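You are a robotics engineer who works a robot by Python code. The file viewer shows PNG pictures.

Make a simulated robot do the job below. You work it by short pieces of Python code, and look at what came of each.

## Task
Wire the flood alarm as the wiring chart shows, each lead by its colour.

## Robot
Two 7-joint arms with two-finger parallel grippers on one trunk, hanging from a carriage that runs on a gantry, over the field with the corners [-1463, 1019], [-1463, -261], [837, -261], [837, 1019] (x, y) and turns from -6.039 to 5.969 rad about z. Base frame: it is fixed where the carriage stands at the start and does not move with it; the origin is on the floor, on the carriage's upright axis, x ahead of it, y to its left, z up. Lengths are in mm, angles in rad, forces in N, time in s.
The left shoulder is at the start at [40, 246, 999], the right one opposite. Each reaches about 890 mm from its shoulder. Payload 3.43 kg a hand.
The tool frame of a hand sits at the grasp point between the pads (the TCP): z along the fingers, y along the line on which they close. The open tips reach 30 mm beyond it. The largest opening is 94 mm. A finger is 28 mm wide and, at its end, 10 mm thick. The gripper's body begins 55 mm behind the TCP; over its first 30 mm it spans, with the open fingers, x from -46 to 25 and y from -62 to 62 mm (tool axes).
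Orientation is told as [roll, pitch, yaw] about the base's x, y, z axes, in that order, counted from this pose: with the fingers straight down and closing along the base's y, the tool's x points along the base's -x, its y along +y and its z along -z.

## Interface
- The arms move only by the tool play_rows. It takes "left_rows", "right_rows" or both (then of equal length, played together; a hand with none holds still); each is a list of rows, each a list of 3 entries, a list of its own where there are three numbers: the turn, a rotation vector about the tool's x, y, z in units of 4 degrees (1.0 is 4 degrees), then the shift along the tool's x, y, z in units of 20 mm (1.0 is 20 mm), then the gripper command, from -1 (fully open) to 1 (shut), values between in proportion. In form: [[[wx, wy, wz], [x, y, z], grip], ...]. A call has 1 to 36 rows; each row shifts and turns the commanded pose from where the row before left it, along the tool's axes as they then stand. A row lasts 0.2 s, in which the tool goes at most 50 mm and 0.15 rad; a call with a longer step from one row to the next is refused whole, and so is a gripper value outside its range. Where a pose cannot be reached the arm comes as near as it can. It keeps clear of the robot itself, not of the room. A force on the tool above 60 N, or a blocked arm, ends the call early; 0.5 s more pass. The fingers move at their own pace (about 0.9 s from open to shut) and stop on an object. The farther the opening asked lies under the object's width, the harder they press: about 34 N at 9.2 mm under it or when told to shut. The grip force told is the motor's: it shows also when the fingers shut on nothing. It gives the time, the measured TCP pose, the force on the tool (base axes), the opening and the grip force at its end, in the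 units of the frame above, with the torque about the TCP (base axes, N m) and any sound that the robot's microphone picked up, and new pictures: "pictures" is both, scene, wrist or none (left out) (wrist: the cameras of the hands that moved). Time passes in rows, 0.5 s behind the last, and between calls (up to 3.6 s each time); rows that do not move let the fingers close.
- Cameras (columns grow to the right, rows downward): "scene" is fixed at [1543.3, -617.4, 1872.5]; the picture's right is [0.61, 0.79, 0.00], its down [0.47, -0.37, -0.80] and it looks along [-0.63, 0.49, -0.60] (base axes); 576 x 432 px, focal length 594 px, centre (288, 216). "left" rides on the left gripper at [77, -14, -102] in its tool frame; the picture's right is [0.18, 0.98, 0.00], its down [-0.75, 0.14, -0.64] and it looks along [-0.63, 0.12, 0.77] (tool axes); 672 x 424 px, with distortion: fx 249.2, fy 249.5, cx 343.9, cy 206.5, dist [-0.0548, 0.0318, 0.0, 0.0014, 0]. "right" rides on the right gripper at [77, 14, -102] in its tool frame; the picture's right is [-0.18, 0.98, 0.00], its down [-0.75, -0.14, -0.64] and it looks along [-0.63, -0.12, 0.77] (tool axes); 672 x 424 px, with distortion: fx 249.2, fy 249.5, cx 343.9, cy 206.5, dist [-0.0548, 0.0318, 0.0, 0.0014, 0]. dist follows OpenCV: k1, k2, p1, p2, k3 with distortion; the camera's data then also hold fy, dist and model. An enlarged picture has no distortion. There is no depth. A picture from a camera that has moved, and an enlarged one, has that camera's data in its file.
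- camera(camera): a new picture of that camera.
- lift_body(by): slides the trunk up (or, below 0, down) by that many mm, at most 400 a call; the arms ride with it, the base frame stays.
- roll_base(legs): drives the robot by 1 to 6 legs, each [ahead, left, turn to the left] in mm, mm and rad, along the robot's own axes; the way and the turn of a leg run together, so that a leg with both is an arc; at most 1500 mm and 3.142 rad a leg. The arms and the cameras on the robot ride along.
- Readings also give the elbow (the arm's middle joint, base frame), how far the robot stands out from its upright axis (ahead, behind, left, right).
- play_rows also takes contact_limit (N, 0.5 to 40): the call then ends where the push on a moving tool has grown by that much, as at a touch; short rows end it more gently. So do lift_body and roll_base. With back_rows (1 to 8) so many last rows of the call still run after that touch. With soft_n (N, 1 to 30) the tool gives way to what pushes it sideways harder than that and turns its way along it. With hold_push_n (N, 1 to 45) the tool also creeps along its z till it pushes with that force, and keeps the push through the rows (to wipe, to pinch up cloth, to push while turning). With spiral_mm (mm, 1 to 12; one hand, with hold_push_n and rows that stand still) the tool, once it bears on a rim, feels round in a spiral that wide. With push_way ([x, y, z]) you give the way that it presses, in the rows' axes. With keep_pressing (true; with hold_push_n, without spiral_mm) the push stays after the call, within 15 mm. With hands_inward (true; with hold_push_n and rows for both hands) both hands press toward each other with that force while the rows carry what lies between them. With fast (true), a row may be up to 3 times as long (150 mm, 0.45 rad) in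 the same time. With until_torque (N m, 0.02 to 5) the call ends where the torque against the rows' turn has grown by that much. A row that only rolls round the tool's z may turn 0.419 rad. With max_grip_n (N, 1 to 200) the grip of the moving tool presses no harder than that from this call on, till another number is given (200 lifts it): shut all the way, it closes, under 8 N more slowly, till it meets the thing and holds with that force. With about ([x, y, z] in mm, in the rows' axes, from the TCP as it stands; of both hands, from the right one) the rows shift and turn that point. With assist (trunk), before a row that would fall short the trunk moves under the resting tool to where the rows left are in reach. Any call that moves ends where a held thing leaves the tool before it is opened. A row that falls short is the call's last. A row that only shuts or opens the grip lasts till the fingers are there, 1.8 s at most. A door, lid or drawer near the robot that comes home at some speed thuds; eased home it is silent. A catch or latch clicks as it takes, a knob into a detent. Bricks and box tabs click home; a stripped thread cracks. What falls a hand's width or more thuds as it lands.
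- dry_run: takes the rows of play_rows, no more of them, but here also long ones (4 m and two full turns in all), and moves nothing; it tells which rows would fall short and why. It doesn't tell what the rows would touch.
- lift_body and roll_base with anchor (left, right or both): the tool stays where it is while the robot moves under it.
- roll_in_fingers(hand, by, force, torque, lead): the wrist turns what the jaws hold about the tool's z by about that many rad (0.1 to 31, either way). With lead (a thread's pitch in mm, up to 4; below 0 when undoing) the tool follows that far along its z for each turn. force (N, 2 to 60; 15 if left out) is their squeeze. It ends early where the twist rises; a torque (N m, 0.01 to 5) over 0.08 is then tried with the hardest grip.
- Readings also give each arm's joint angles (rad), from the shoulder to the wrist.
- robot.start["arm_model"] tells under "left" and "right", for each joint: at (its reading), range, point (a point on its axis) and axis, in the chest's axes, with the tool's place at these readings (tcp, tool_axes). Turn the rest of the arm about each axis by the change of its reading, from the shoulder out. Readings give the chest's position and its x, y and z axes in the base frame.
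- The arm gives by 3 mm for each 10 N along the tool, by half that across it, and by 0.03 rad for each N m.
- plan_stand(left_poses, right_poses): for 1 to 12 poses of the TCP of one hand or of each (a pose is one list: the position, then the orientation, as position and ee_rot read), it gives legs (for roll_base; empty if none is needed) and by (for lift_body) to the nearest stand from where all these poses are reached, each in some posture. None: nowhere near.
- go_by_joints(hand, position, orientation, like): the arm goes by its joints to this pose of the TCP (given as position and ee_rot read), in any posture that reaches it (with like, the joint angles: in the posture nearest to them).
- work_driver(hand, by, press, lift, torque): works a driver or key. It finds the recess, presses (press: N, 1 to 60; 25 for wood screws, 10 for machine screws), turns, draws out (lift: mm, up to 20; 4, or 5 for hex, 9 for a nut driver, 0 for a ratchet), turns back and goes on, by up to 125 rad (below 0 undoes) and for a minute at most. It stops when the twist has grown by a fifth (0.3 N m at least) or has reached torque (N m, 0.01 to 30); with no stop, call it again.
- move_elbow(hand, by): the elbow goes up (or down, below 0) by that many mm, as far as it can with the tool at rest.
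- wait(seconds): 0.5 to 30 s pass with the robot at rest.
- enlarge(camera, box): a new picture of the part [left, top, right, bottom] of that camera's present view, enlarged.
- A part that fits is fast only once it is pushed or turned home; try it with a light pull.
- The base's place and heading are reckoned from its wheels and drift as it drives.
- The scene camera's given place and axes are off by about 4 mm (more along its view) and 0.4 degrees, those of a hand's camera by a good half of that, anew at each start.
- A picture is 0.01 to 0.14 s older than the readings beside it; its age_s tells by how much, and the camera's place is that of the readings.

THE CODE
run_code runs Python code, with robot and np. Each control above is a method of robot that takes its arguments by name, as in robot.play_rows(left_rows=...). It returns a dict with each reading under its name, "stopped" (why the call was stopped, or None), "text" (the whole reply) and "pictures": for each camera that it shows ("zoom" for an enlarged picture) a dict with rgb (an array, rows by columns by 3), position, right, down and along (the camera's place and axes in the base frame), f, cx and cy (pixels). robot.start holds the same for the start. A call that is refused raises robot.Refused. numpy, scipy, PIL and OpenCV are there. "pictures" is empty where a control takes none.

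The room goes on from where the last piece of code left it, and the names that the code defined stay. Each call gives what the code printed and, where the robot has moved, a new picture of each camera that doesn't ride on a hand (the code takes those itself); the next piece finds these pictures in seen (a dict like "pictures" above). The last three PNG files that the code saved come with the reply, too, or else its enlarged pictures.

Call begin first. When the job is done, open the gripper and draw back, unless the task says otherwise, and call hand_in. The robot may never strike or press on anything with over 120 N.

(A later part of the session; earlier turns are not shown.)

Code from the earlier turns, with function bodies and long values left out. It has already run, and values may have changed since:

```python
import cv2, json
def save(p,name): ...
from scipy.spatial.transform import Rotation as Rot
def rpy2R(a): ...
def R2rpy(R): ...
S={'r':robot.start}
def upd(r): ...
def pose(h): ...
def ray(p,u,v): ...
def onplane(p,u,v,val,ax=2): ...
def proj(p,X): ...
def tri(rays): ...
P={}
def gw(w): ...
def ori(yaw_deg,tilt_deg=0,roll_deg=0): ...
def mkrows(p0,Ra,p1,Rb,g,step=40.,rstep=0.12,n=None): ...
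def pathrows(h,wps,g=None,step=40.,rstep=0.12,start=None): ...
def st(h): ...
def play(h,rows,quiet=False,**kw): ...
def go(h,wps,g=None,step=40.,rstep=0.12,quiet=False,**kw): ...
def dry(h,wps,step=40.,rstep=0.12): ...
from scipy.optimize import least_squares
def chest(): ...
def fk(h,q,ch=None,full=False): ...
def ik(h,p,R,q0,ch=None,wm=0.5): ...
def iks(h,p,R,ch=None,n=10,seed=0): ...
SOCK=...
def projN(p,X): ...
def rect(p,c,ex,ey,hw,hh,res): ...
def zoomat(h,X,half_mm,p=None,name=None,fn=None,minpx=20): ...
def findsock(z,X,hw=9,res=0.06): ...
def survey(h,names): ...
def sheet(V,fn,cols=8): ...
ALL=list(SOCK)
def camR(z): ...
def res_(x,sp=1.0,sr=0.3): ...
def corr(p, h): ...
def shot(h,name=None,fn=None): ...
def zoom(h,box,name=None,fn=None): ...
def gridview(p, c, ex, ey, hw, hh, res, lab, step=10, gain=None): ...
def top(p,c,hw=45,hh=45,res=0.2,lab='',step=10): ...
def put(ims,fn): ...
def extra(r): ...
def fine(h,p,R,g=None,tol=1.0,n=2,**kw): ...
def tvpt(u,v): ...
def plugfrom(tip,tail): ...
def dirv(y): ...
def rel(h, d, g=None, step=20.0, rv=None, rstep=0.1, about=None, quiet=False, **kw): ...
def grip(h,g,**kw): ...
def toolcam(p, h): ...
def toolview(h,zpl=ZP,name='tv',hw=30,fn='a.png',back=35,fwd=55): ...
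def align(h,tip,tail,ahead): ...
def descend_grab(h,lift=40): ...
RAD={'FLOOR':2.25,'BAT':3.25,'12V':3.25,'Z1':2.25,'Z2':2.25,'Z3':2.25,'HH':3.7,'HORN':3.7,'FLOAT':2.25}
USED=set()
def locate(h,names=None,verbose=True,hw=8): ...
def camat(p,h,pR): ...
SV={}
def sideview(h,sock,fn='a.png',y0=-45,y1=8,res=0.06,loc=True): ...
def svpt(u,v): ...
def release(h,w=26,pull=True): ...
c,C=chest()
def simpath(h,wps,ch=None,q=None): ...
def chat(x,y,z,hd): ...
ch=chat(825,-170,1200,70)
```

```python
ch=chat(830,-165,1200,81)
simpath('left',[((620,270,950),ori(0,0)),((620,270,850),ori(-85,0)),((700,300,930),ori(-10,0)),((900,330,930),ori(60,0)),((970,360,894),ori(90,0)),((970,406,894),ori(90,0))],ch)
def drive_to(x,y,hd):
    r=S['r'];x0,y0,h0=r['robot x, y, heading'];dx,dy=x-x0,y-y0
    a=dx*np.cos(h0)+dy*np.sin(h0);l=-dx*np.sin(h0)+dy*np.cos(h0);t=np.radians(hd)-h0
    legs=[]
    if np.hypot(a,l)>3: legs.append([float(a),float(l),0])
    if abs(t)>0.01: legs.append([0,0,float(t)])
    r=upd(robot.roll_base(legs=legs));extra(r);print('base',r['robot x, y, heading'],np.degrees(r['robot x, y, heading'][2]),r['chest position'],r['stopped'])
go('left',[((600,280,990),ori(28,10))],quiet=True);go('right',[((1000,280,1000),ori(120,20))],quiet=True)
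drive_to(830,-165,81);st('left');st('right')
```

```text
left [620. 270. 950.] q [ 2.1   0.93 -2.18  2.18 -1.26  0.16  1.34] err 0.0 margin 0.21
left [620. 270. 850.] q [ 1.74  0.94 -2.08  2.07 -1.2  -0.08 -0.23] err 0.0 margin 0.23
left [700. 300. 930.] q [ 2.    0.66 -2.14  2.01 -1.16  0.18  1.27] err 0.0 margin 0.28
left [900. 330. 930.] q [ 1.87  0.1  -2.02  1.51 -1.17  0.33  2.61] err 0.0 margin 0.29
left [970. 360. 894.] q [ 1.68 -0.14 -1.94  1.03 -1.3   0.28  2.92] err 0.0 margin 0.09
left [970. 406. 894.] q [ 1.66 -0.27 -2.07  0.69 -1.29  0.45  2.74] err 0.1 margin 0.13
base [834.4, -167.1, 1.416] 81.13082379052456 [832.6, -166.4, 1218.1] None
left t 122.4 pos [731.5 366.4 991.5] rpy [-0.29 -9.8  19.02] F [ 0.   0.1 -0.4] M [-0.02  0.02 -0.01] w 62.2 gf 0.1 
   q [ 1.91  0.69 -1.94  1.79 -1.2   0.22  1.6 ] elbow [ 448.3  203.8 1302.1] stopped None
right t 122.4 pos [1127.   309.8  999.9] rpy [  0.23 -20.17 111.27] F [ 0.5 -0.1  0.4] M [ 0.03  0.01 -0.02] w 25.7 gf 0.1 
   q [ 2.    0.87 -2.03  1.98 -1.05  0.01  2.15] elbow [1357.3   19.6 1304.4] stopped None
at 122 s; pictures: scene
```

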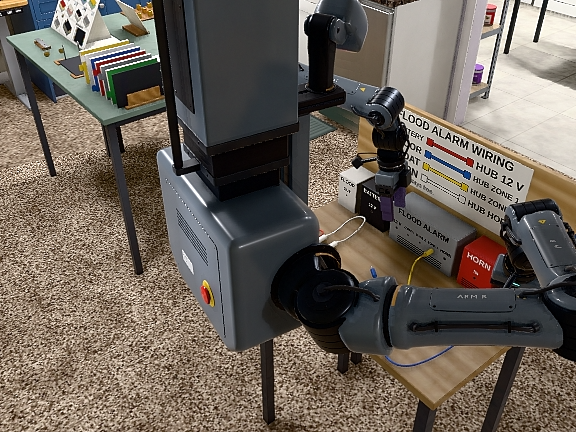

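```python
def register(hands=('left','right'),hw=14):
    ob=[]
    for h in hands:
        p=toolcam(shot(h),h);p2=shot(h)
        for nm in ALL:
            if nm in USED: continue
            uv=proj(p,SOCK[nm]);d=SOCK[nm]-p['position']
            if not(35<uv[0]<640 and 22<uv[1]<300) or d@p['along']<60 or d[1]/np.linalg.norm(d)<0.25: continue
            z=zoomat(h,SOCK[nm],hw+6,p);z2=toolcam(z,h)
            for k in ('position','right','down','along'): z[k]=(z[k]+z2[k])/2
            Y,rad,s,vis=findsock(z,SOCK[nm],hw=hw+3,res=0.09)
            if s>0.8 and abs(rad-RAD[nm])<0.3: ob.append((h,nm,z,projN(z,Y)));print('  ',h,nm,Y-SOCK[nm])
    c=np.array([790,421,872.])
    def T(x,X): return Rot.from_euler('z',x[3],degrees=True).as_matrix()@(X-c)+c+x[:3]
    def f(x):
        out=[]
        for h,nm,z,uv in ob:
            X=T(x,SOCK[nm])+(x[4:7] if h=='left' else x[7:10]);out+=list((projN(z,X)-uv)/z['f']*((X-z['position'])@z['along'])/0.25)
        return np.r_[out,x[:2]/10,x[2]/0.5,x[3]/1.0,x[4:]/1.0]
    s=least_squares(f,np.zeros(10));print('register',len(ob),s.x,'rms',0.25*np.sqrt(np.mean(s.fun[:2*len(ob)]**2)))
    if len(ob)>=3:
        for k in SOCK:SOCK[k]=T(s.x,SOCK[k])
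        global HD;HD+=s.x[3]
    return s.x[:4]
HD=90.0
go('left',[((690,310,960),ori(70,20))])
register()
print(SOCK,HD)
```

```text
left t 124.3 pos [691.8 309.8 959.9] rpy [ -0.06 -20.    69.9 ] F [ 0.   0.9 -0.3] M [ 0.02 -0.01 -0.02] w 62.2 gf 0.0 
   q [ 1.82  0.9  -1.9   2.21 -1.21 -0.26  2.65] elbow [ 386.7  175.7 1267.7] stopped None
   left FLOOR [0.01 0.   0.53]
   left BAT [-0.53  0.    0.53]
   left 12V [-0.89  0.    0.35]
   left Z1 [-0.98  0.    0.44]
   left HH [-1.43  0.    0.35]
   left HORN [-1.61  0.    0.26]
   left FLOAT [-1.79  0.    0.26]
   right 12V [-1.25  0.   -0.19]
   right Z1 [-0.98  0.   -0.1 ]
   right Z2 [-0.71  0.   -0.1 ]
   right HH [-0.35  0.   -0.1 ]
   right HORN [ 0.01  0.   -0.01]
   right FLOAT [ 0.19  0.   -0.01]
register 13 [-0.11  0.    0.08 -0.02 -0.6   0.72 -0.21  0.59 -0.72  0.52] rms 0.0702048000076886
{'FLOOR': array([505.99, 421.28, 871.25]), 'BAT': array([611.44, 421.18, 871.53]), '12V': array([707.73, 421.18, 871.71]), 'Z1': array([749.84, 421.15, 871.76]), 'Z2': array([791.96, 421.1 , 871.84]), 'Z3': array([834.02, 421.11, 871.92]), 'HH': array([876.08, 421.1 , 871.97]), 'HORN': array([970.24, 421.05, 872.18]), 'FLOAT': array([1077.41,  421.05,  872.3 ])} 89.98447133623907
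at 124 s; pictures: scene, 391_zoom.png, 392_zoom.png, 393_zoom.png
```

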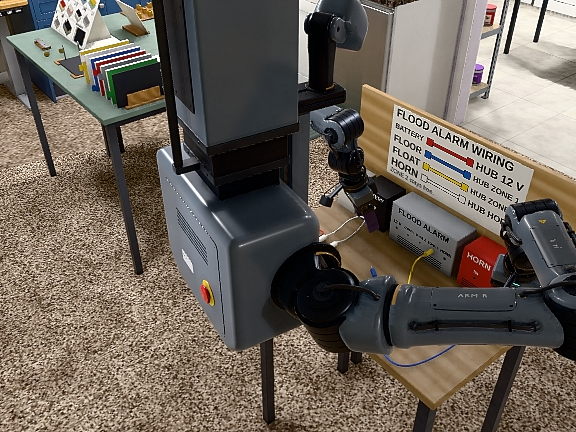

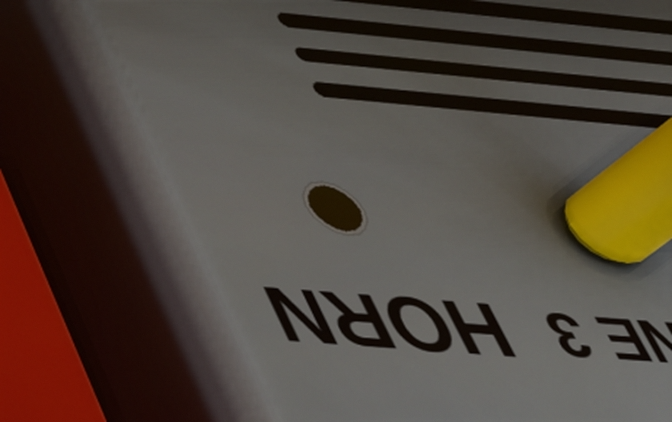

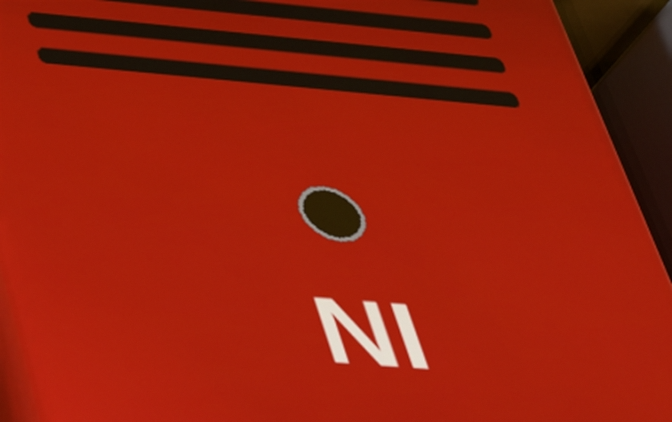

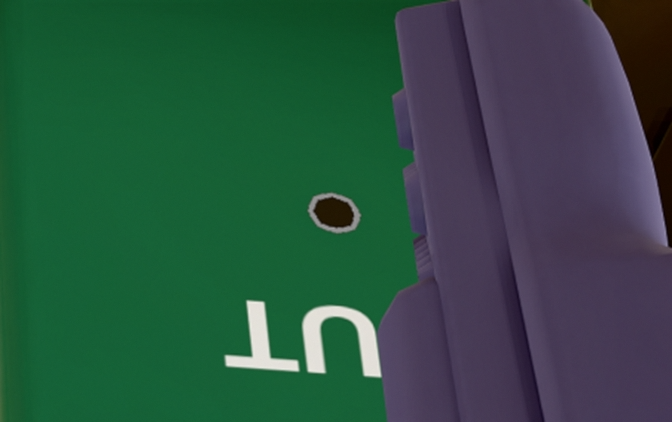

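```python
w=[((630,280,960),ori(0,0)),((617.5,272.3,940),ori(-84.5,0)),((617.5,272.3,885),ori(-84.5,0))]
dry('left',w);go('left',w,g=gw(30))
toolview('left',zpl=829.5,fwd=60,fn='a.png');shot('left',fn='b.png')
```

```text
left 26 every row is in reach
left t 129.9 pos [614.8 272.9 883.9] rpy [ -0.06   0.   -84.22] F [-0.2  0.4  0.8] M [ 0.02 -0.01  0.02] w 30.1 gf 0.1 
   q [ 1.87  0.92 -2.19  2.08 -1.16 -0.02 -0.22] elbow [ 376.8  166.5 1263.8] stopped None
at 130 s; pictures: scene, a.png, b.png
```

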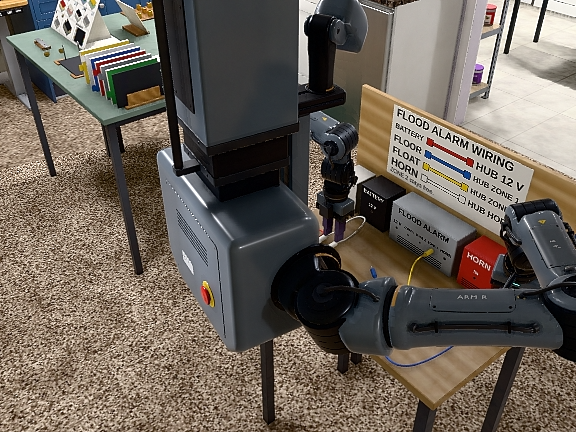

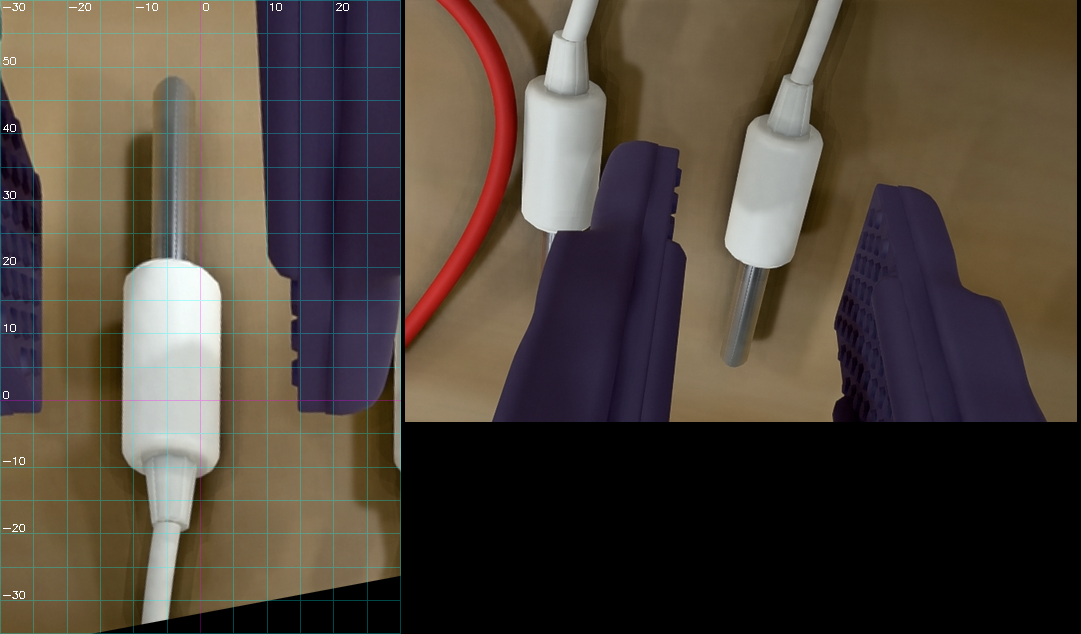

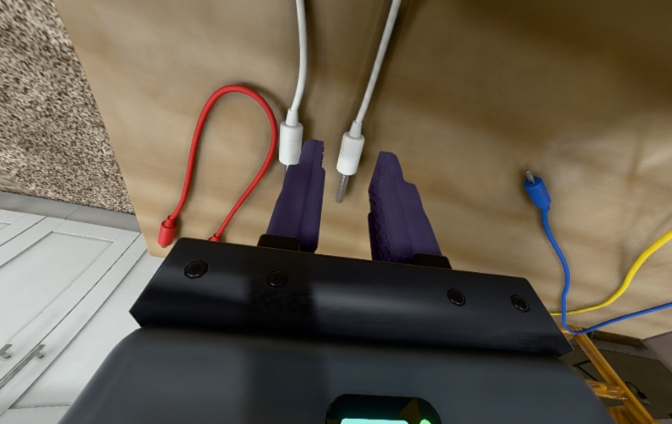

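```python
align('left',(174,77),(170,525),48)
descend_grab('left',lift=50)
toolview('left',zpl=pose('left')[0][2]-21.5,fwd=60,fn='a.png')
```

```text
tip [623.56 225.09 829.5 ] yaw -84.7 len 67.2
left t 131.3 pos [620.1 272.8 883.7] rpy [ -0.06   0.   -84.97] F [ 0.6 -0.2 -0.1] M [0.04 0.   0.03] w 30.1 gf 0.0 
   q [ 1.87  0.91 -2.18  2.08 -1.16 -0.02 -0.22] elbow [ 380.3  169.5 1266.1] stopped None
   >> stopped in row 9 (left hand): the force on the tool changed by as much as was asked; the commanded pose now lies on the row's line, as far along as the tool got
left t 134.6 pos [621.2 274.3 850.4] rpy [ -0.06   0.   -84.97] F [ 0.3 -0.8  0.5] M [-0.01 -0.02 -0.03] w 30.1 gf 0.1 
   q [ 1.77  0.9  -2.17  2.04 -1.11 -0.08 -0.25] elbow [ 385.3  176.1 1246.3] stopped stopped in row 9 (left hand): the force on the tool changed by as much as was asked; the commanded pose now lies on the row's line, as far along as the tool got
left t 136.0 pos [620.  273.2 852.5] rpy [ -0.06   0.   -84.97] F [ 0.6 -0.4  0.1] M [ 0.02 -0.01  0.03] w 12.8 gf 34.6 
   q [ 1.77  0.9  -2.17  2.04 -1.12 -0.08 -0.25] elbow [ 385.3  177.8 1245.2] stopped None
left t 137.3 pos [619.9 271.8 900.5] rpy [  0.     0.   -84.86] F [ 0.4  0.6 -0.6] M [0.   0.01 0.01] w 12.8 gf 34.0 
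   q [ 1.87  0.94 -2.12  2.1  -1.22 -0.   -0.21] elbow [ 374.8  164.8 1268.5] stopped None
at 137 s; pictures: scene, a.png
```

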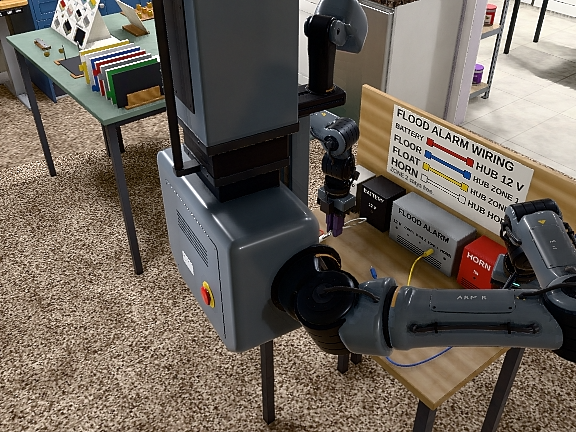

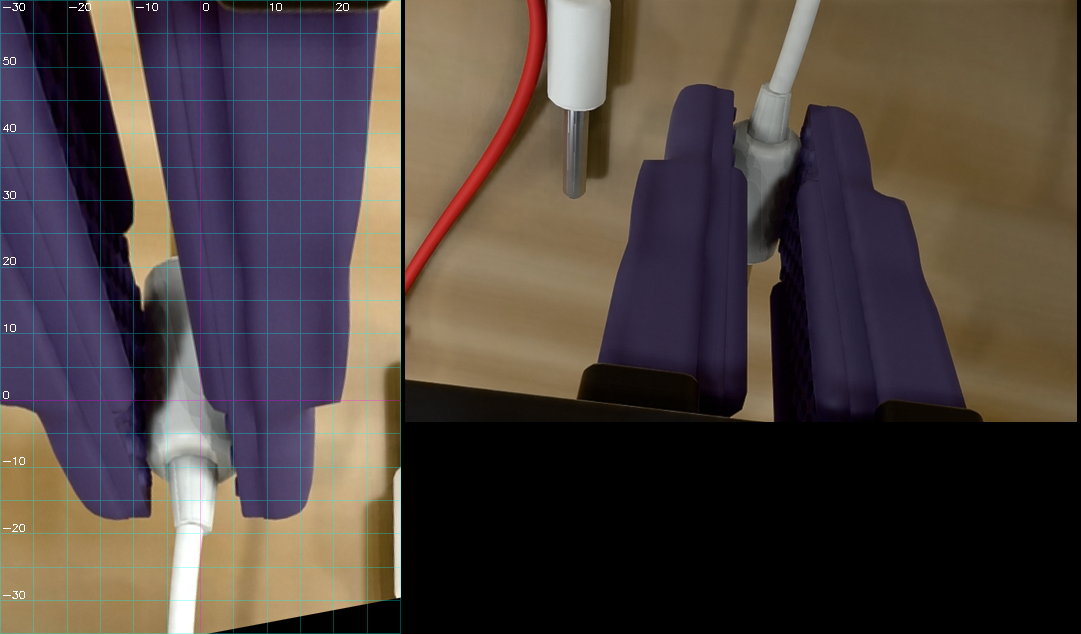

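```python
YOFF={'left':-1.1,'right':0.2}
sH=SOCK['HORN']
pr=sH-175*dirv(154)+[0,0,16]
go('right',[(pr+[20,-10,70],ori(154,42))],g=gw(62))
w=[((640,290,935),ori(-70,0)),((720,330,945),ori(-15,0)),((820,350,945),ori(10,0))]
dry('left',w);go('left',w,step=22,rstep=0.1)
shot('right',fn='a.png');shot('left',fn='b.png')
```

```text
right t 139.1 pos [1147.3  334.1  958.9] rpy [ -0.17 -41.94 153.84] F [0.6 0.8 0.5] M [-0.02 -0.01  0.01] w 61.4 gf 0.0 
   q [ 1.81  1.04 -2.08  1.74 -0.59  0.43  1.16] elbow [1387.3  -12.2 1247.7] stopped None
left 15 every row is in reach
left t 143.3 pos [819.5 351.8 945.2] rpy [ 0.29 -0.06  9.68] F [ 0.4 -0.3 -0.4] M [-0.02 -0.01  0.02] w 12.8 gf 34.4 
   q [ 1.82  0.33 -1.96  1.6  -1.26  0.23  1.58] elbow [ 562.   243.1 1288.7] stopped None
at 143 s; pictures: scene, a.png, b.png
```

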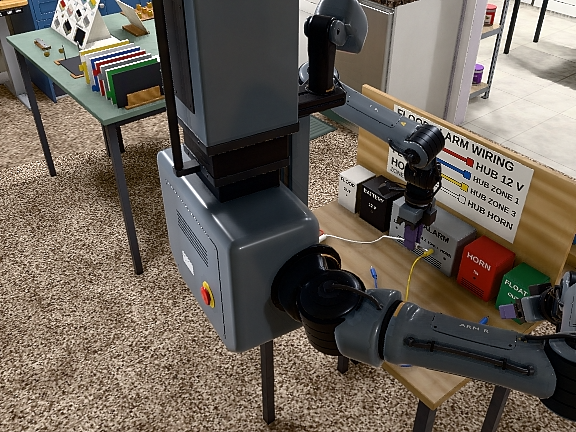

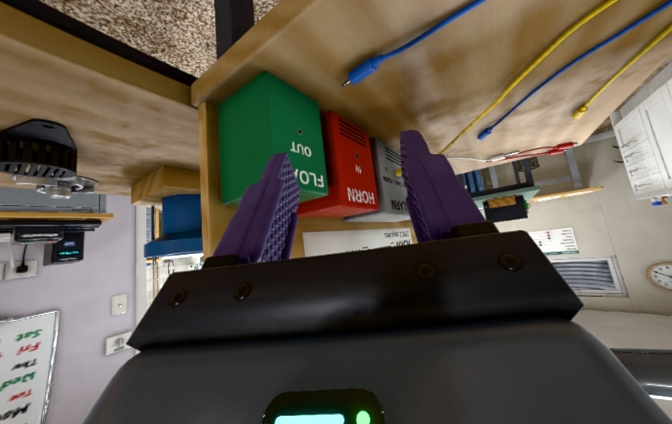

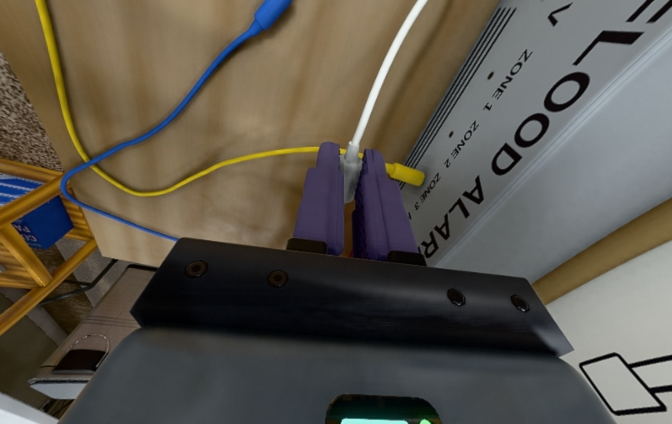

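```python
w=[((910,356,940),ori(20,0)),((965,356,930),ori(55,0)),((sH[0]+1,356,894),ori(90,0))]
dry('left',w);go('left',w,step=20,rstep=0.1)
go('right',[(pr+[0,0,6],ori(154,42))])
_sv=sideview
def sideview(h,sock,fn='a.png',y0=-45,y1=8,res=0.06,loc=True):
    o='left' if h=='right' else 'right'
    ph=locate(h) if loc else pose(h);po=locate(o)
    s=SOCK[sock];z=camat(zoomat(o,s+[0,(y0+y1)/2,0],(y1-y0)/2.6),o,po)
    f=-ph[1][:,0].copy();f[2]=0;f/=np.linalg.norm(f)
    m=ph[0]+ph[1][:,2]*22+np.array([f[1],-f[0],0])*YOFF[h];c=m+f*((s[1]+(y0+y1)/2-m[1])/f[1]);c[2]=s[2]
    hw=(y1-y0)/2;hh=14
    im=rect(z,c,f,(0,0,-1),hw,hh,res);g=min(3.5,220/max(30,np.percentile(im,98)));im=np.ascontiguousarray(np.clip(im*g,0,255).astype(np.uint8));ov=im.copy()
    for t in range(int(np.ceil(y0/5)*5),y1+1,5):
        u=int(round((t-y0)/res));cv2.line(ov,(u,0),(u,im.shape[0]),(255,0,255) if t==0 else (0,255,255),1);cv2.putText(im,str(t),(u+2,10),0,0.35,(255,255,255),1);cv2.putText(ov,str(t),(u+2,10),0,0.35,(255,255,255),1)
    for t in range(-10,11,5):
        v=int(round((hh-t)/res));cv2.line(ov,(0,v),(im.shape[1],v),(255,0,255) if t==0 else (0,255,255),1)
    im=cv2.addWeighted(im,0.7,ov,0.3,0)
    SV.update(c=c,f=f,hw=hw,hh=hh,res=res,ph=ph,z=z,sock=sock,h=h)
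    put([im],fn)
    print('mid-plane x at the face minus socket x:',round(float((m+f*((s[1]-m[1])/f[1]))[0]-s[0]),2),' zero row',hh/res)
sideview('left','HORN',y0=-55);shot('left',fn='b.png');shot('right',fn='c.png')
```

```text
left 15 every row is in reach
left t 147.7 pos [973.2 354.1 895.4] rpy [ 0.    0.29 90.07] F [ 0.1  0.2 -0.2] M [0.   0.02 0.02] w 12.8 gf 34.3 
   q [ 1.64 -0.15 -1.92  1.01 -1.3   0.25  2.9 ] elbow [ 723.5  224.2 1225.1] stopped None
right t 148.7 pos [1127.4  345.4  890.5] rpy [ -0.06 -42.   154.07] F [-0.2  0.2  0.5] M [-0.01  0.04  0.03] w 61.4 gf 0.1 
   q [ 1.63  0.94 -2.07  1.65 -0.47  0.37  1.13] elbow [1370.1   13.2 1219.1] stopped None
locate left ['12V', 'Z1', 'Z2', 'HH', 'FLOAT'] corr [ 0.38  0.35 -0.88 -0.04 -0.06 -0.06] rms 0.018 -> pos [973.78 354.35 894.42] rpy [-0.06  0.32 89.96]
locate right ['HH', 'HORN'] corr [-2.31 -1.48  1.65  0.07 -0.1  -0.16] rms 0.047 -> pos [1125.09  343.92  892.15] rpy [ -0.2  -41.94 154.  ]
mid-plane x at the face minus socket x: 2.51  zero row 233.33333333333334
at 149 s; pictures: scene, a.png, b.png, c.png
```

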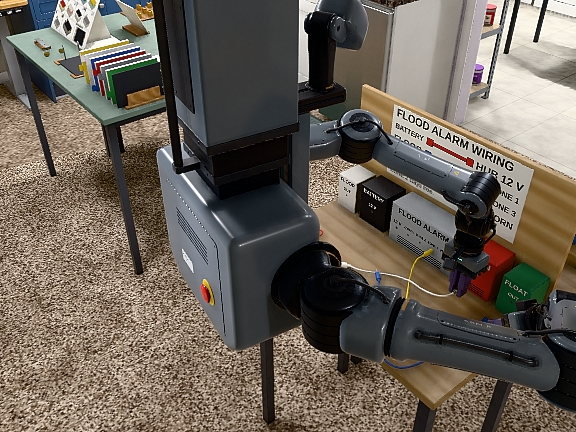

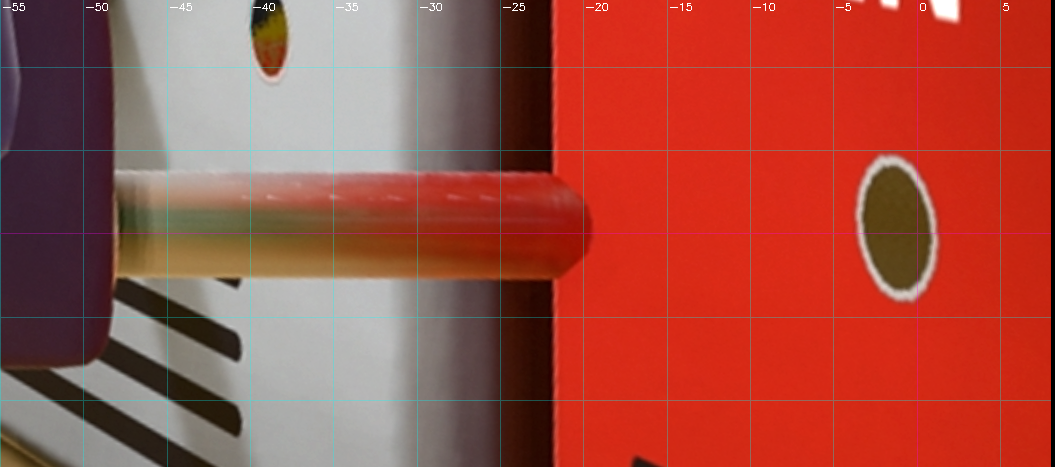

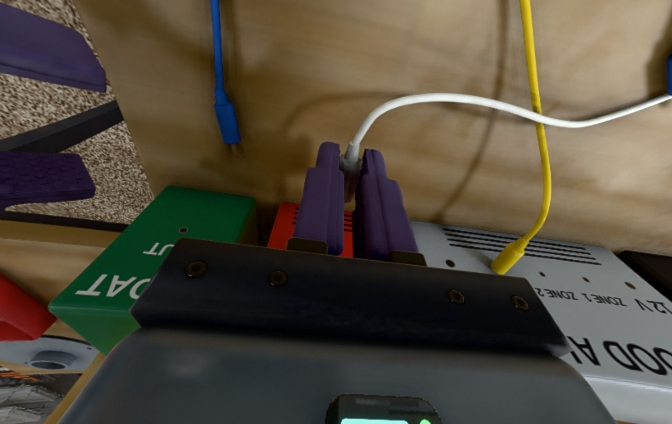

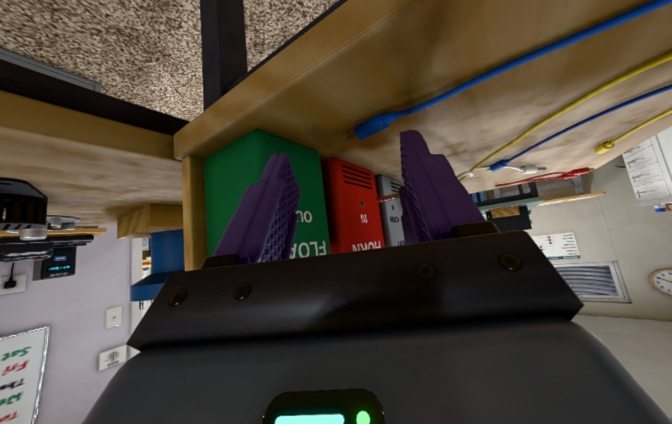

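```python
rel('left',(-2.5,16,-0.3),step=5)
sideview('left','HORN',y0=-40)
```

```text
left t 149.8 pos [969.4 372.1 894.4] rpy [ 0.    0.4  90.01] F [-0.4  0.6 -0.4] M [-0.02 -0.03  0.  ] w 12.8 gf 33.7 
   q [ 1.62 -0.18 -1.95  0.9  -1.29  0.28  2.83] elbow [ 731.4  224.2 1228.3] stopped None
locate left ['Z1', 'Z2', 'HH', 'FLOAT'] corr [ 1.87 -0.92  0.05 -0.01 -0.04 -0.05] rms 0.022 -> pos [971.27 371.18 894.45] rpy [-0.04  0.41 89.97]
locate right ['HORN'] corr [-0.88 -1.23  1.2   0.05  0.14  0.18] rms 0.009 -> pos [1126.22  343.87  891.9 ] rpy [ -0.03 -42.15 154.12]
mid-plane x at the face minus socket x: -0.03  zero row 233.33333333333334
at 150 s; pictures: scene, a.png
```

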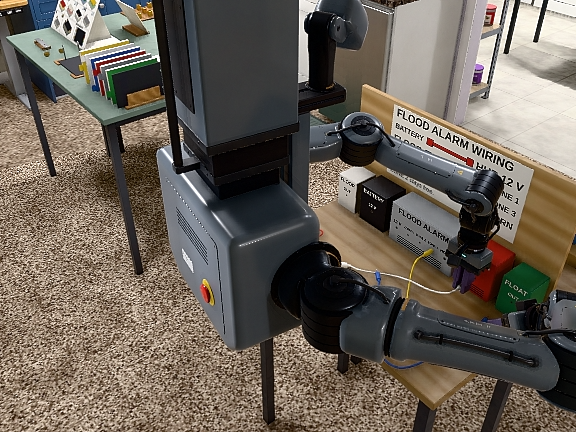

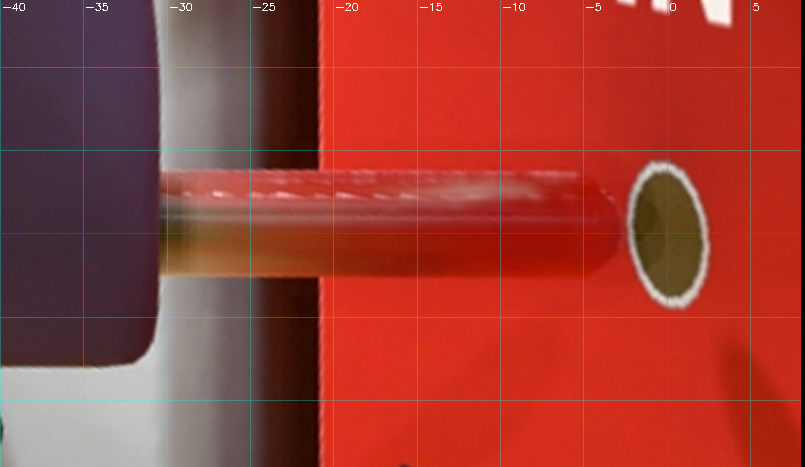

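```python
def pushin(h,total,first=(0,0),fmax=20,stepmm=3.0):
    done=0;snap=False;dx,dz=first
    while done<total:
        r=rel(h,(dx,stepmm,dz),step=0.8,contact_limit=10,quiet=True);done+=stepmm
        F=np.array(r[h+'_contact_force']);snap=snap or 'snap' in r['text'] or 'click' in r['text']
        print('  cmd',done,'pos',np.array(r[h+'_position']),'F',F,'w',r[h+'_width'])
        if F[1]<-(16 if snap else fmax) or (r['stopped'] and 'as much as was asked' not in r['stopped']): break
        dx=float(np.clip(F[0]*0.06,-0.4,0.4)) if abs(F[0])>2 else 0
        Fz=F[2]+0.3*F[1]*(F[1]<0)
        dz=float(np.clip(Fz*0.08,-0.4,0.4)) if abs(Fz)>2 else 0
    st(h);return snap
pushin('left',12,first=(0,-0.5),fmax=12)
sideview('left','HORN',y0=-40,loc=False)
```

```text
cmd 3.0 pos [969.7 374.2 893.6] F [ 0.6 -0.5 -0.8] w 12.8
  cmd 6.0 pos [969.8 375.7 894.2] F [ 0.6 -0.3 -0.3] w 12.8
  cmd 9.0 pos [970.  379.9 893.5] F [ 0.4  0.2 -0.2] w 12.8
  cmd 12.0 pos [969.2 383.2 894.1] F [ 2.5 -0.4  0.2] w 12.8
left t 154.3 pos [969.2 383.2 894.1] rpy [-0.17  0.57 90.3 ] F [ 2.5 -0.4  0.2] M [ 0.   -0.09 -0.08] w 12.8 gf 34.0 
   q [ 1.62 -0.2  -1.97  0.83 -1.29  0.31  2.79] elbow [ 742.9  219.4 1224. ] stopped None
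locate right [] corr [0. 0. 0. 0. 0. 0.] rms None -> pos [1127.3  345.   890.7] rpy [ -0.06 -42.   153.95]
mid-plane x at the face minus socket x: -2.27  zero row 233.33333333333334
at 154 s; pictures: scene, a.png
```

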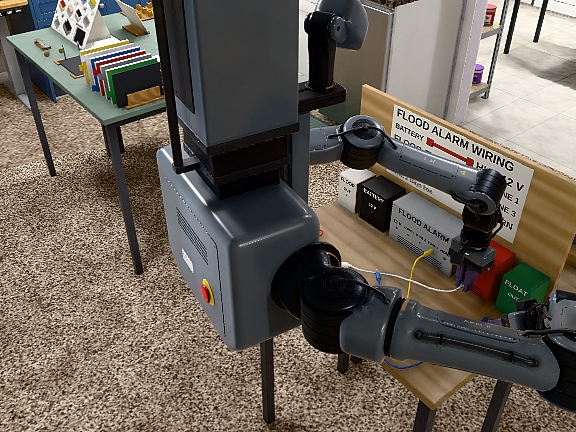

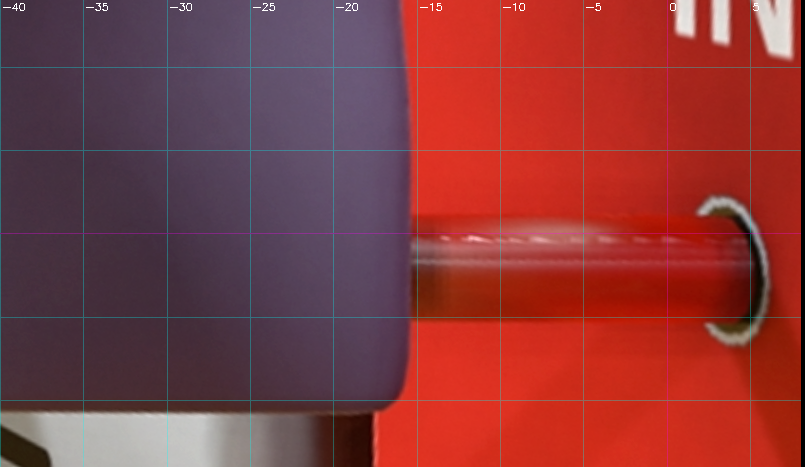

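```python
print(pushin('left',36,first=(0.3,0),fmax=24))
zoomat('right',SOCK['HORN']+[0,-15,0],22,fn='a.png')
```

```text
cmd 3.0 pos [971.2 385.3 894.8] F [ 1.5 -1.9  0.4] w 12.8
  cmd 6.0 pos [970.6 387.6 895.4] F [ 1.7 -4.3  1.3] w 12.8
  cmd 9.0 pos [970.9 391.6 894.1] F [ 1.  -3.1  0.5] w 12.8
  cmd 12.0 pos [971.1 393.6 895.1] F [ 1.6 -4.   2.5] w 12.8
  cmd 15.0 pos [970.9 393.5 895.5] F [ 0.2 -8.2  4.7] w 12.8
  cmd 18.0 pos [970.6 395.5 893.9] F [ -0.8 -11.5   2.7] w 12.8
  cmd 21.0 pos [970.4 398.3 894.9] F [ 0.7 -8.6  3.2] w 12.8
  cmd 24.0 pos [971.2 400.8 894.2] F [-1.5 -8.5  3.1] w 12.8
   >> heard: snap
  cmd 27.0 pos [971.3 404.9 894.4] F [-1.2 -9.4  2.7] w 12.8
  cmd 30.0 pos [971.3 405.4 894.6] F [ -1.9 -13.4   2.4] w 12.8
  cmd 33.0 pos [971.4 407.  894.4] F [ -1.7 -19.7   5.2] w 12.8
left t 166.0 pos [971.4 407.  894.4] rpy [ 0.29  0.92 90.36] F [ -1.7 -19.7   5.2] M [-0.19  0.07  0.04] w 12.8 gf 34.4 
   q [ 1.59 -0.33 -2.1   0.54 -1.3   0.48  2.66] elbow [ 777.4  199.4 1212.6] stopped None
True
at 166 s; pictures: scene, a.png
```

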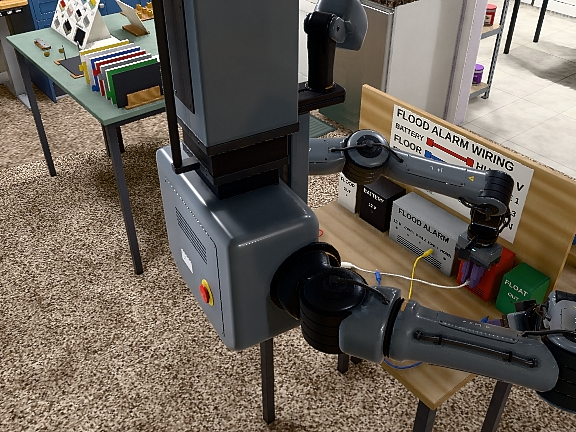

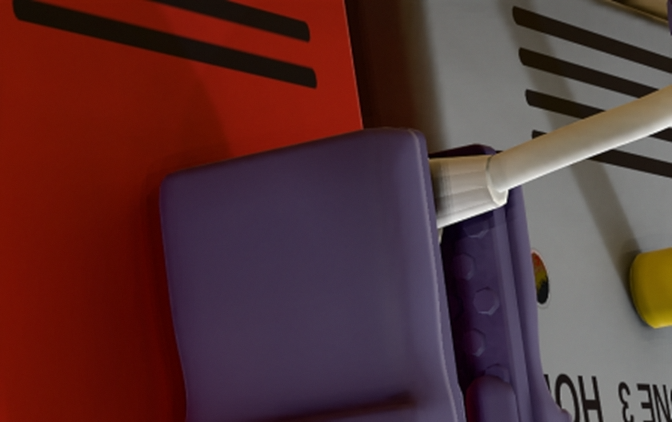

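```python
release('left',w=28)
rel('left',(0,-4,48),step=12)
USED.add('HORN')
zoomat('right',SOCK['HORN']+[0,-15,0],22,fn='a.png')
go('left',[((900,330,990),ori(70,0)),((720,290,990),ori(70,0))])
shot('left','l6',fn='b.png');put([top(P['l6'],(760,290,826),hw=130,hh=110,res=0.35,step=20)],'c.png')
```

```text
y 407.0 F [-2.6, -16.2, 7.4]
   y 406.8 F [1.5, -6.2, 1.1]
   y 406.8 F [1.4, -4.9, 0.1]
   y 406.7 F [3.0, -0.5, -1.9]
   y 406.7 F [1.4, -1.0, 1.2]
   y 406.7 F [1.7, -1.1, 0.2]
   y 406.6 F [3.3, 3.2, -2.8]
left t 169.4 pos [971.1 406.6 893.9] rpy [-0.06  0.17 90.01] F [ 2.7  2.6 -4.5] M [-0.06 -0.09 -0.12] w 12.8 gf 34.8 
   q [ 1.6  -0.28 -2.04  0.63 -1.29  0.4   2.69] elbow [ 762.4  205.6 1212.7] stopped None
left t 170.6 pos [970.6 405.  894.7] rpy [ 0.06  0.   90.13] F [ 0.7  0.1 -0.6] M [ 0.03  0.   -0.01] w 27.8 gf 0.1 
   q [ 1.59 -0.29 -2.05  0.62 -1.3   0.4   2.69] elbow [ 766.5  205.3 1215.5] stopped None
left t 172.1 pos [971.3 403.5 941.9] rpy [ 0.06  0.   90.24] F [-1.1  0.5 -0.1] M [-0.01 -0.03 -0.02] w 27.8 gf 0.1 
   q [ 1.69 -0.26 -2.01  0.7  -1.35  0.43  2.72] elbow [ 757.6  205.2 1248. ] stopped None
left t 174.3 pos [718.9 287.6 992.2] rpy [-0.11  0.06 69.96] F [ 0.4 -0.4 -0.6] M [-0.02  0.03  0.02] w 27.8 gf 0.1 
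   q [ 1.99  0.66 -1.98  2.03 -1.3   0.24  2.71] elbow [ 450.8  200.7 1323.3] stopped None
at 174 s; pictures: scene, a.png, b.png, c.png
```

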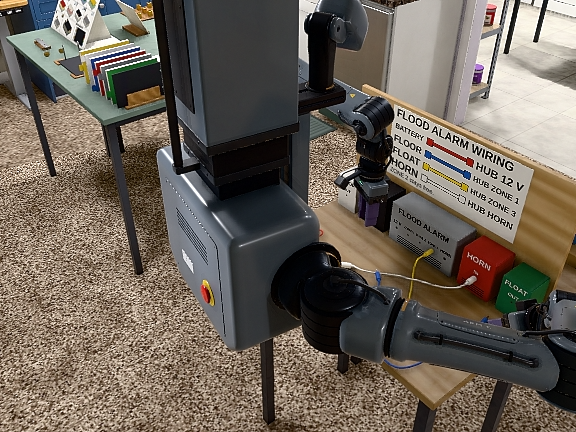

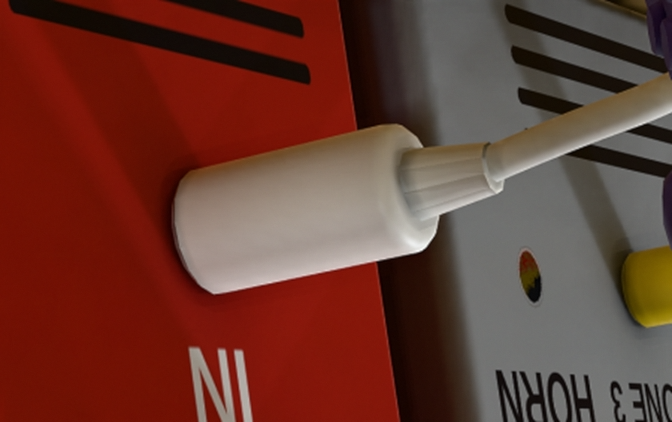

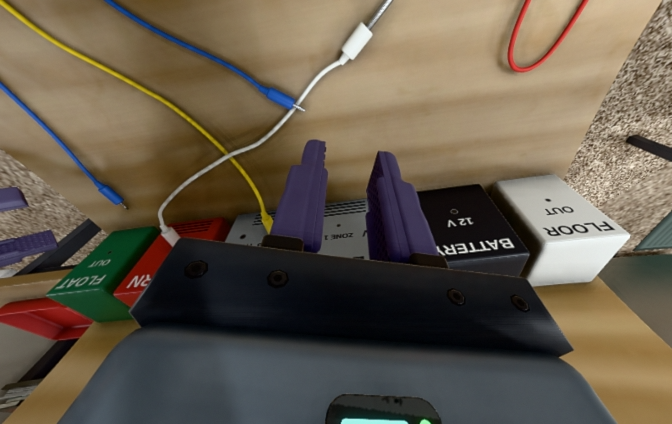

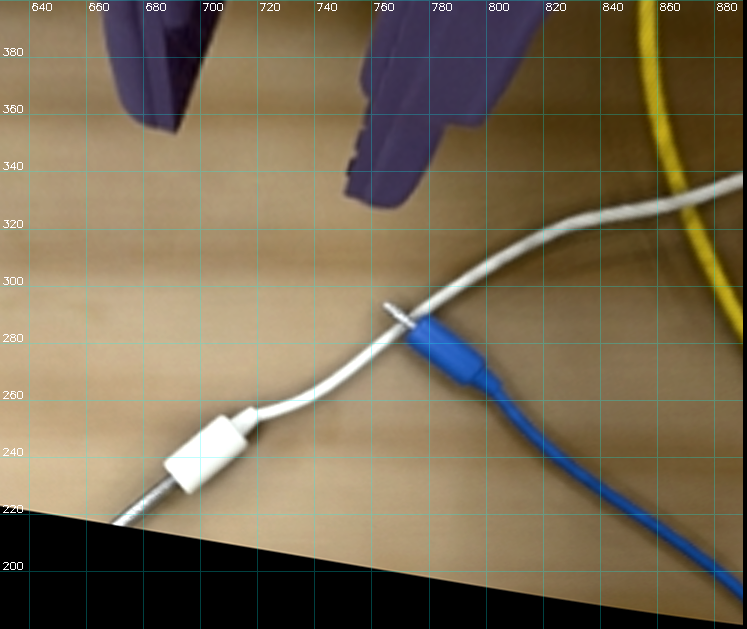

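```python
go('right',[((1110,320,990),ori(150,25)),((1050,260,1000),ori(140,10))],quiet=True)
go('left',[((640,300,1000),ori(40,15))],quiet=True)
ch=chat(770,-195,1218,92)
simpath('right',[((900,260,980),ori(170,0)),((702,242,850),ori(219,0)),((720,300,900),ori(190,0)),((876,355,894),ori(90,0)),((876,406,894),ori(90,0)),((1055,355,850),ori(100,0)),((750,370,894),ori(90,0)),((750,406,894),ori(90,0)),((740,157,850),ori(175,0)),((1077,406,894),ori(90,0))],ch)
simpath('left',[((720,339,888),ori(28,42)),((595,339,888),ori(28,42))],ch)
```

```text
right [900. 260. 980.] q [ 2.06  0.5  -2.12  1.95 -1.13  0.29  1.61] err 0.0 margin 0.33
right [702. 242. 850.] q [ 1.67 -0.05 -2.03  1.49 -1.12  0.13  0.91] err 0.0 margin 0.35
right [720. 300. 900.] q [ 1.78 -0.03 -2.06  1.38 -1.12  0.3   1.29] err 0.0 margin 0.35
right [876. 355. 894.] q [ 1.72  0.34 -2.01  1.43 -1.21  0.19  2.7 ] err 0.0 margin 0.26
right [876. 406. 894.] q [ 1.69  0.22 -2.03  1.14 -1.22  0.28  2.54] err 0.0 margin 0.24
right [1055.  355.  850.] q [ 1.63  0.71 -2.01  1.45 -1.18  0.09  2.18] err 0.0 margin 0.27
right [750. 370. 894.] q [ 1.66 -0.03 -1.98  1.05 -1.26  0.28  2.71] err 0.0 margin 0.21
right [750. 406. 894.] q [ 1.63 -0.15 -2.05  0.76 -1.26  0.39  2.56] err 0.0 margin 0.2
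right [740. 157. 850.] q [ 1.7   0.05 -2.03  1.87 -1.1  -0.01  1.91] err 0.0 margin 0.29
right [1077.  406.  894.] q [ 1.72  0.62 -2.07  1.23 -1.22  0.25  2.22] err 0.0 margin 0.25
left [720. 339. 888.] q [ 1.12  0.66 -1.37  1.73 -0.8  -0.21  1.27] err 0.0 margin 0.41
left [595. 339. 888.] q [ 1.1   0.93 -1.33  1.76 -0.79 -0.    1.13] err 0.0 margin 0.67
at 177 s; pictures: scene
```

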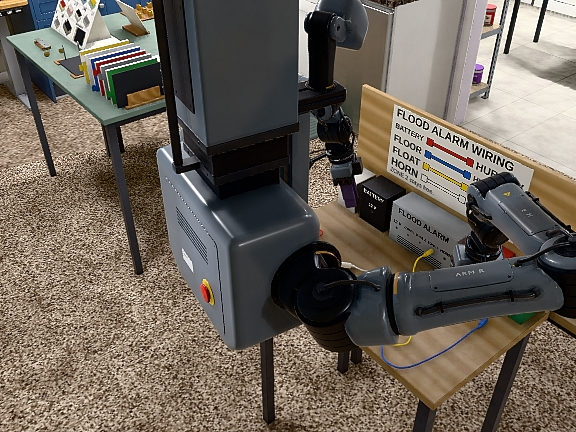

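```python
drive_to(770,-195,92)
go('left',[((520,300,985),ori(55,20))],quiet=True);go('right',[((930,300,985),ori(105,20))],quiet=True)
register()
go('left',[((450,300,1000),ori(40,20))],quiet=True)
w=[((850,260,980),ori(170,0)),((704,243,950),ori(219,0)),((704,243,885),ori(219,0))]
dry('right',w);go('right',w,g=gw(30))
toolview('right',zpl=829.5,fwd=60,fn='a.png');shot('right',fn='b.png')
```

```text
base [768.8, -193.9, 1.611] 92.30350079557562 [768.5, -194.6, 1221.7] None
   left FLOOR [0.1 0.  0.8]
   left 12V [-1.07  0.    0.71]
   left Z1 [-1.34  0.    0.71]
   left Z2 [-1.52  0.    0.71]
   left HH [-1.88  0.    0.71]
   left FLOAT [-3.32  0.    0.62]
   right BAT [0.82 0.   0.71]
   right 12V [0.91 0.   0.71]
   right Z1 [0.91 0.   0.8 ]
   right HH [0.91 0.   1.07]
   right FLOAT [0.46 0.   1.16]
register 11 [ 0.49  0.72  0.06  0.03 -0.23  0.48 -0.36  0.24 -0.48  0.62] rms 0.07814208395476838
right 20 every row is in reach
right t 188.2 pos [701.7 244.3 882.4] rpy [   0.11    0.11 -141.06] F [ 0.   0.  -0.2] M [0.04 0.01 0.  ] w 29.6 gf 0.0 
   q [ 1.81 -0.07 -2.12  1.56 -1.01  0.25  1.  ] elbow [ 944.8  184.9 1285.3] stopped None
at 188 s; pictures: scene, a.png, b.png
```

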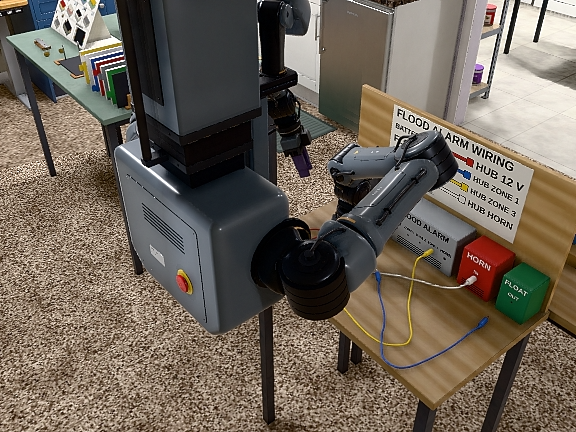

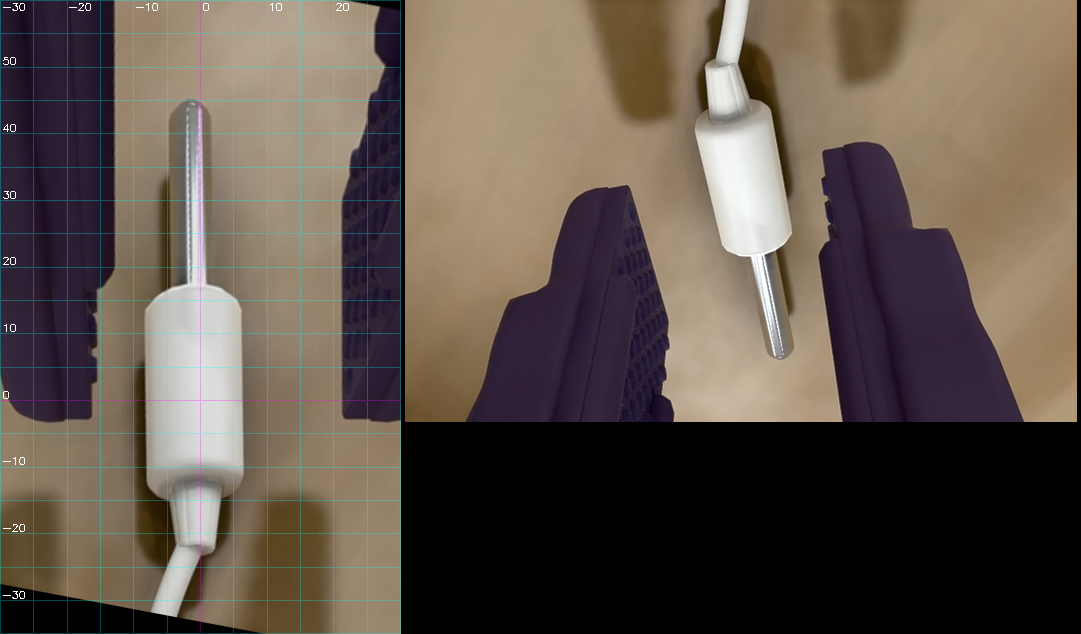

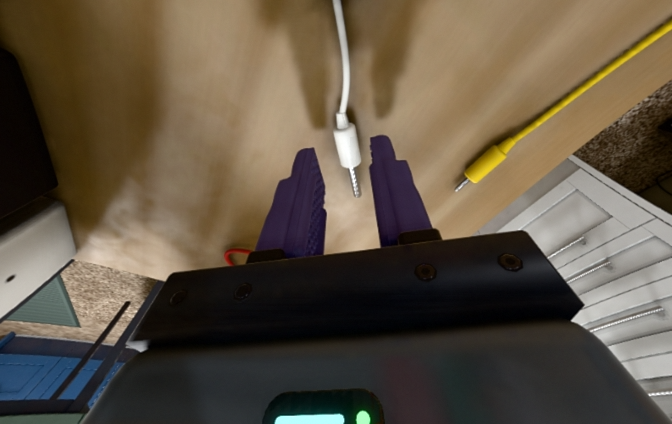

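```python
align('right',(190,100),(194,550),49)
descend_grab('right',lift=8)
go('right',[((700,315,860),ori(195,0))],step=15,rstep=0.08)
go('right',[((730,335,930),ori(180,0))],step=20)
shot('right',fn='a.png');shot('left',fn='b.png')
```

```text
tip [667.64 214.85 829.5 ] yaw -140.6 len 67.5
right t 188.8 pos [706.9 244.4 884.6] rpy [  -0.57    0.   -140.66] F [-0.3  0.1  0.1] M [ 0.    0.   -0.01] w 29.6 gf 0.1 
   q [ 1.82 -0.06 -2.12  1.58 -1.    0.24  0.99] elbow [ 953.7  182.5 1289.8] stopped None
   >> stopped in row 8 (right hand): the force on the tool changed by as much as was asked; the commanded pose now lies on the row's line, as far along as the tool got
right t 191.7 pos [706.9 243.9 849.6] rpy [  -0.52    0.   -140.66] F [-0.1  0.9  0.6] M [ 0.01 -0.04 -0.01] w 29.7 gf 0.2 
   q [ 1.75 -0.08 -2.15  1.53 -0.97  0.2   0.97] elbow [ 947.8  184.5 1265.5] stopped stopped in row 8 (right hand): the force on the tool changed by as much as was asked; the commanded pose now lies on the row's line, as far along as the tool got
right t 192.9 pos [706.6 245.4 850.5] rpy [  -0.52    0.   -140.66] F [-0.1  0.2  0.6] M [ 0.   -0.02 -0.03] w 12.7 gf 34.3 
   q [ 1.75 -0.07 -2.16  1.53 -0.97  0.2   0.97] elbow [ 950.2  187.  1265.2] stopped None
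right t 193.6 pos [707.8 244.5 858.2] rpy [  -0.52   -0.11 -140.66] F [ 0.   0.2 -0.7] M [-0.04 -0.02  0.02] w 12.7 gf 34.2 
   q [ 1.77 -0.07 -2.15  1.55 -0.98  0.2   0.97] elbow [ 951.1  186.5 1271.3] stopped None
right t 195.3 pos [699.1 316.6 859.8] rpy [   0.23    0.11 -164.78] F [ 0.   0.8 -0.2] M [ 0.01 -0.02 -0.01] w 12.7 gf 33.6 
   q [ 1.69 -0.14 -2.13  1.19 -1.08  0.32  1.14] elbow [ 927.3  181.8 1245.1] stopped None
right t 196.6 pos [729.8 335.5 930.7] rpy [ -0.29   0.06 179.74] F [ 0.2  0.2 -0.4] M [-0.03 -0.05  0.02] w 12.7 gf 33.7 
   q [ 1.8  -0.02 -2.03  1.27 -1.19  0.35  1.35] elbow [ 963.6  185.5 1280.8] stopped None
at 197 s; pictures: scene, a.png, b.png
```

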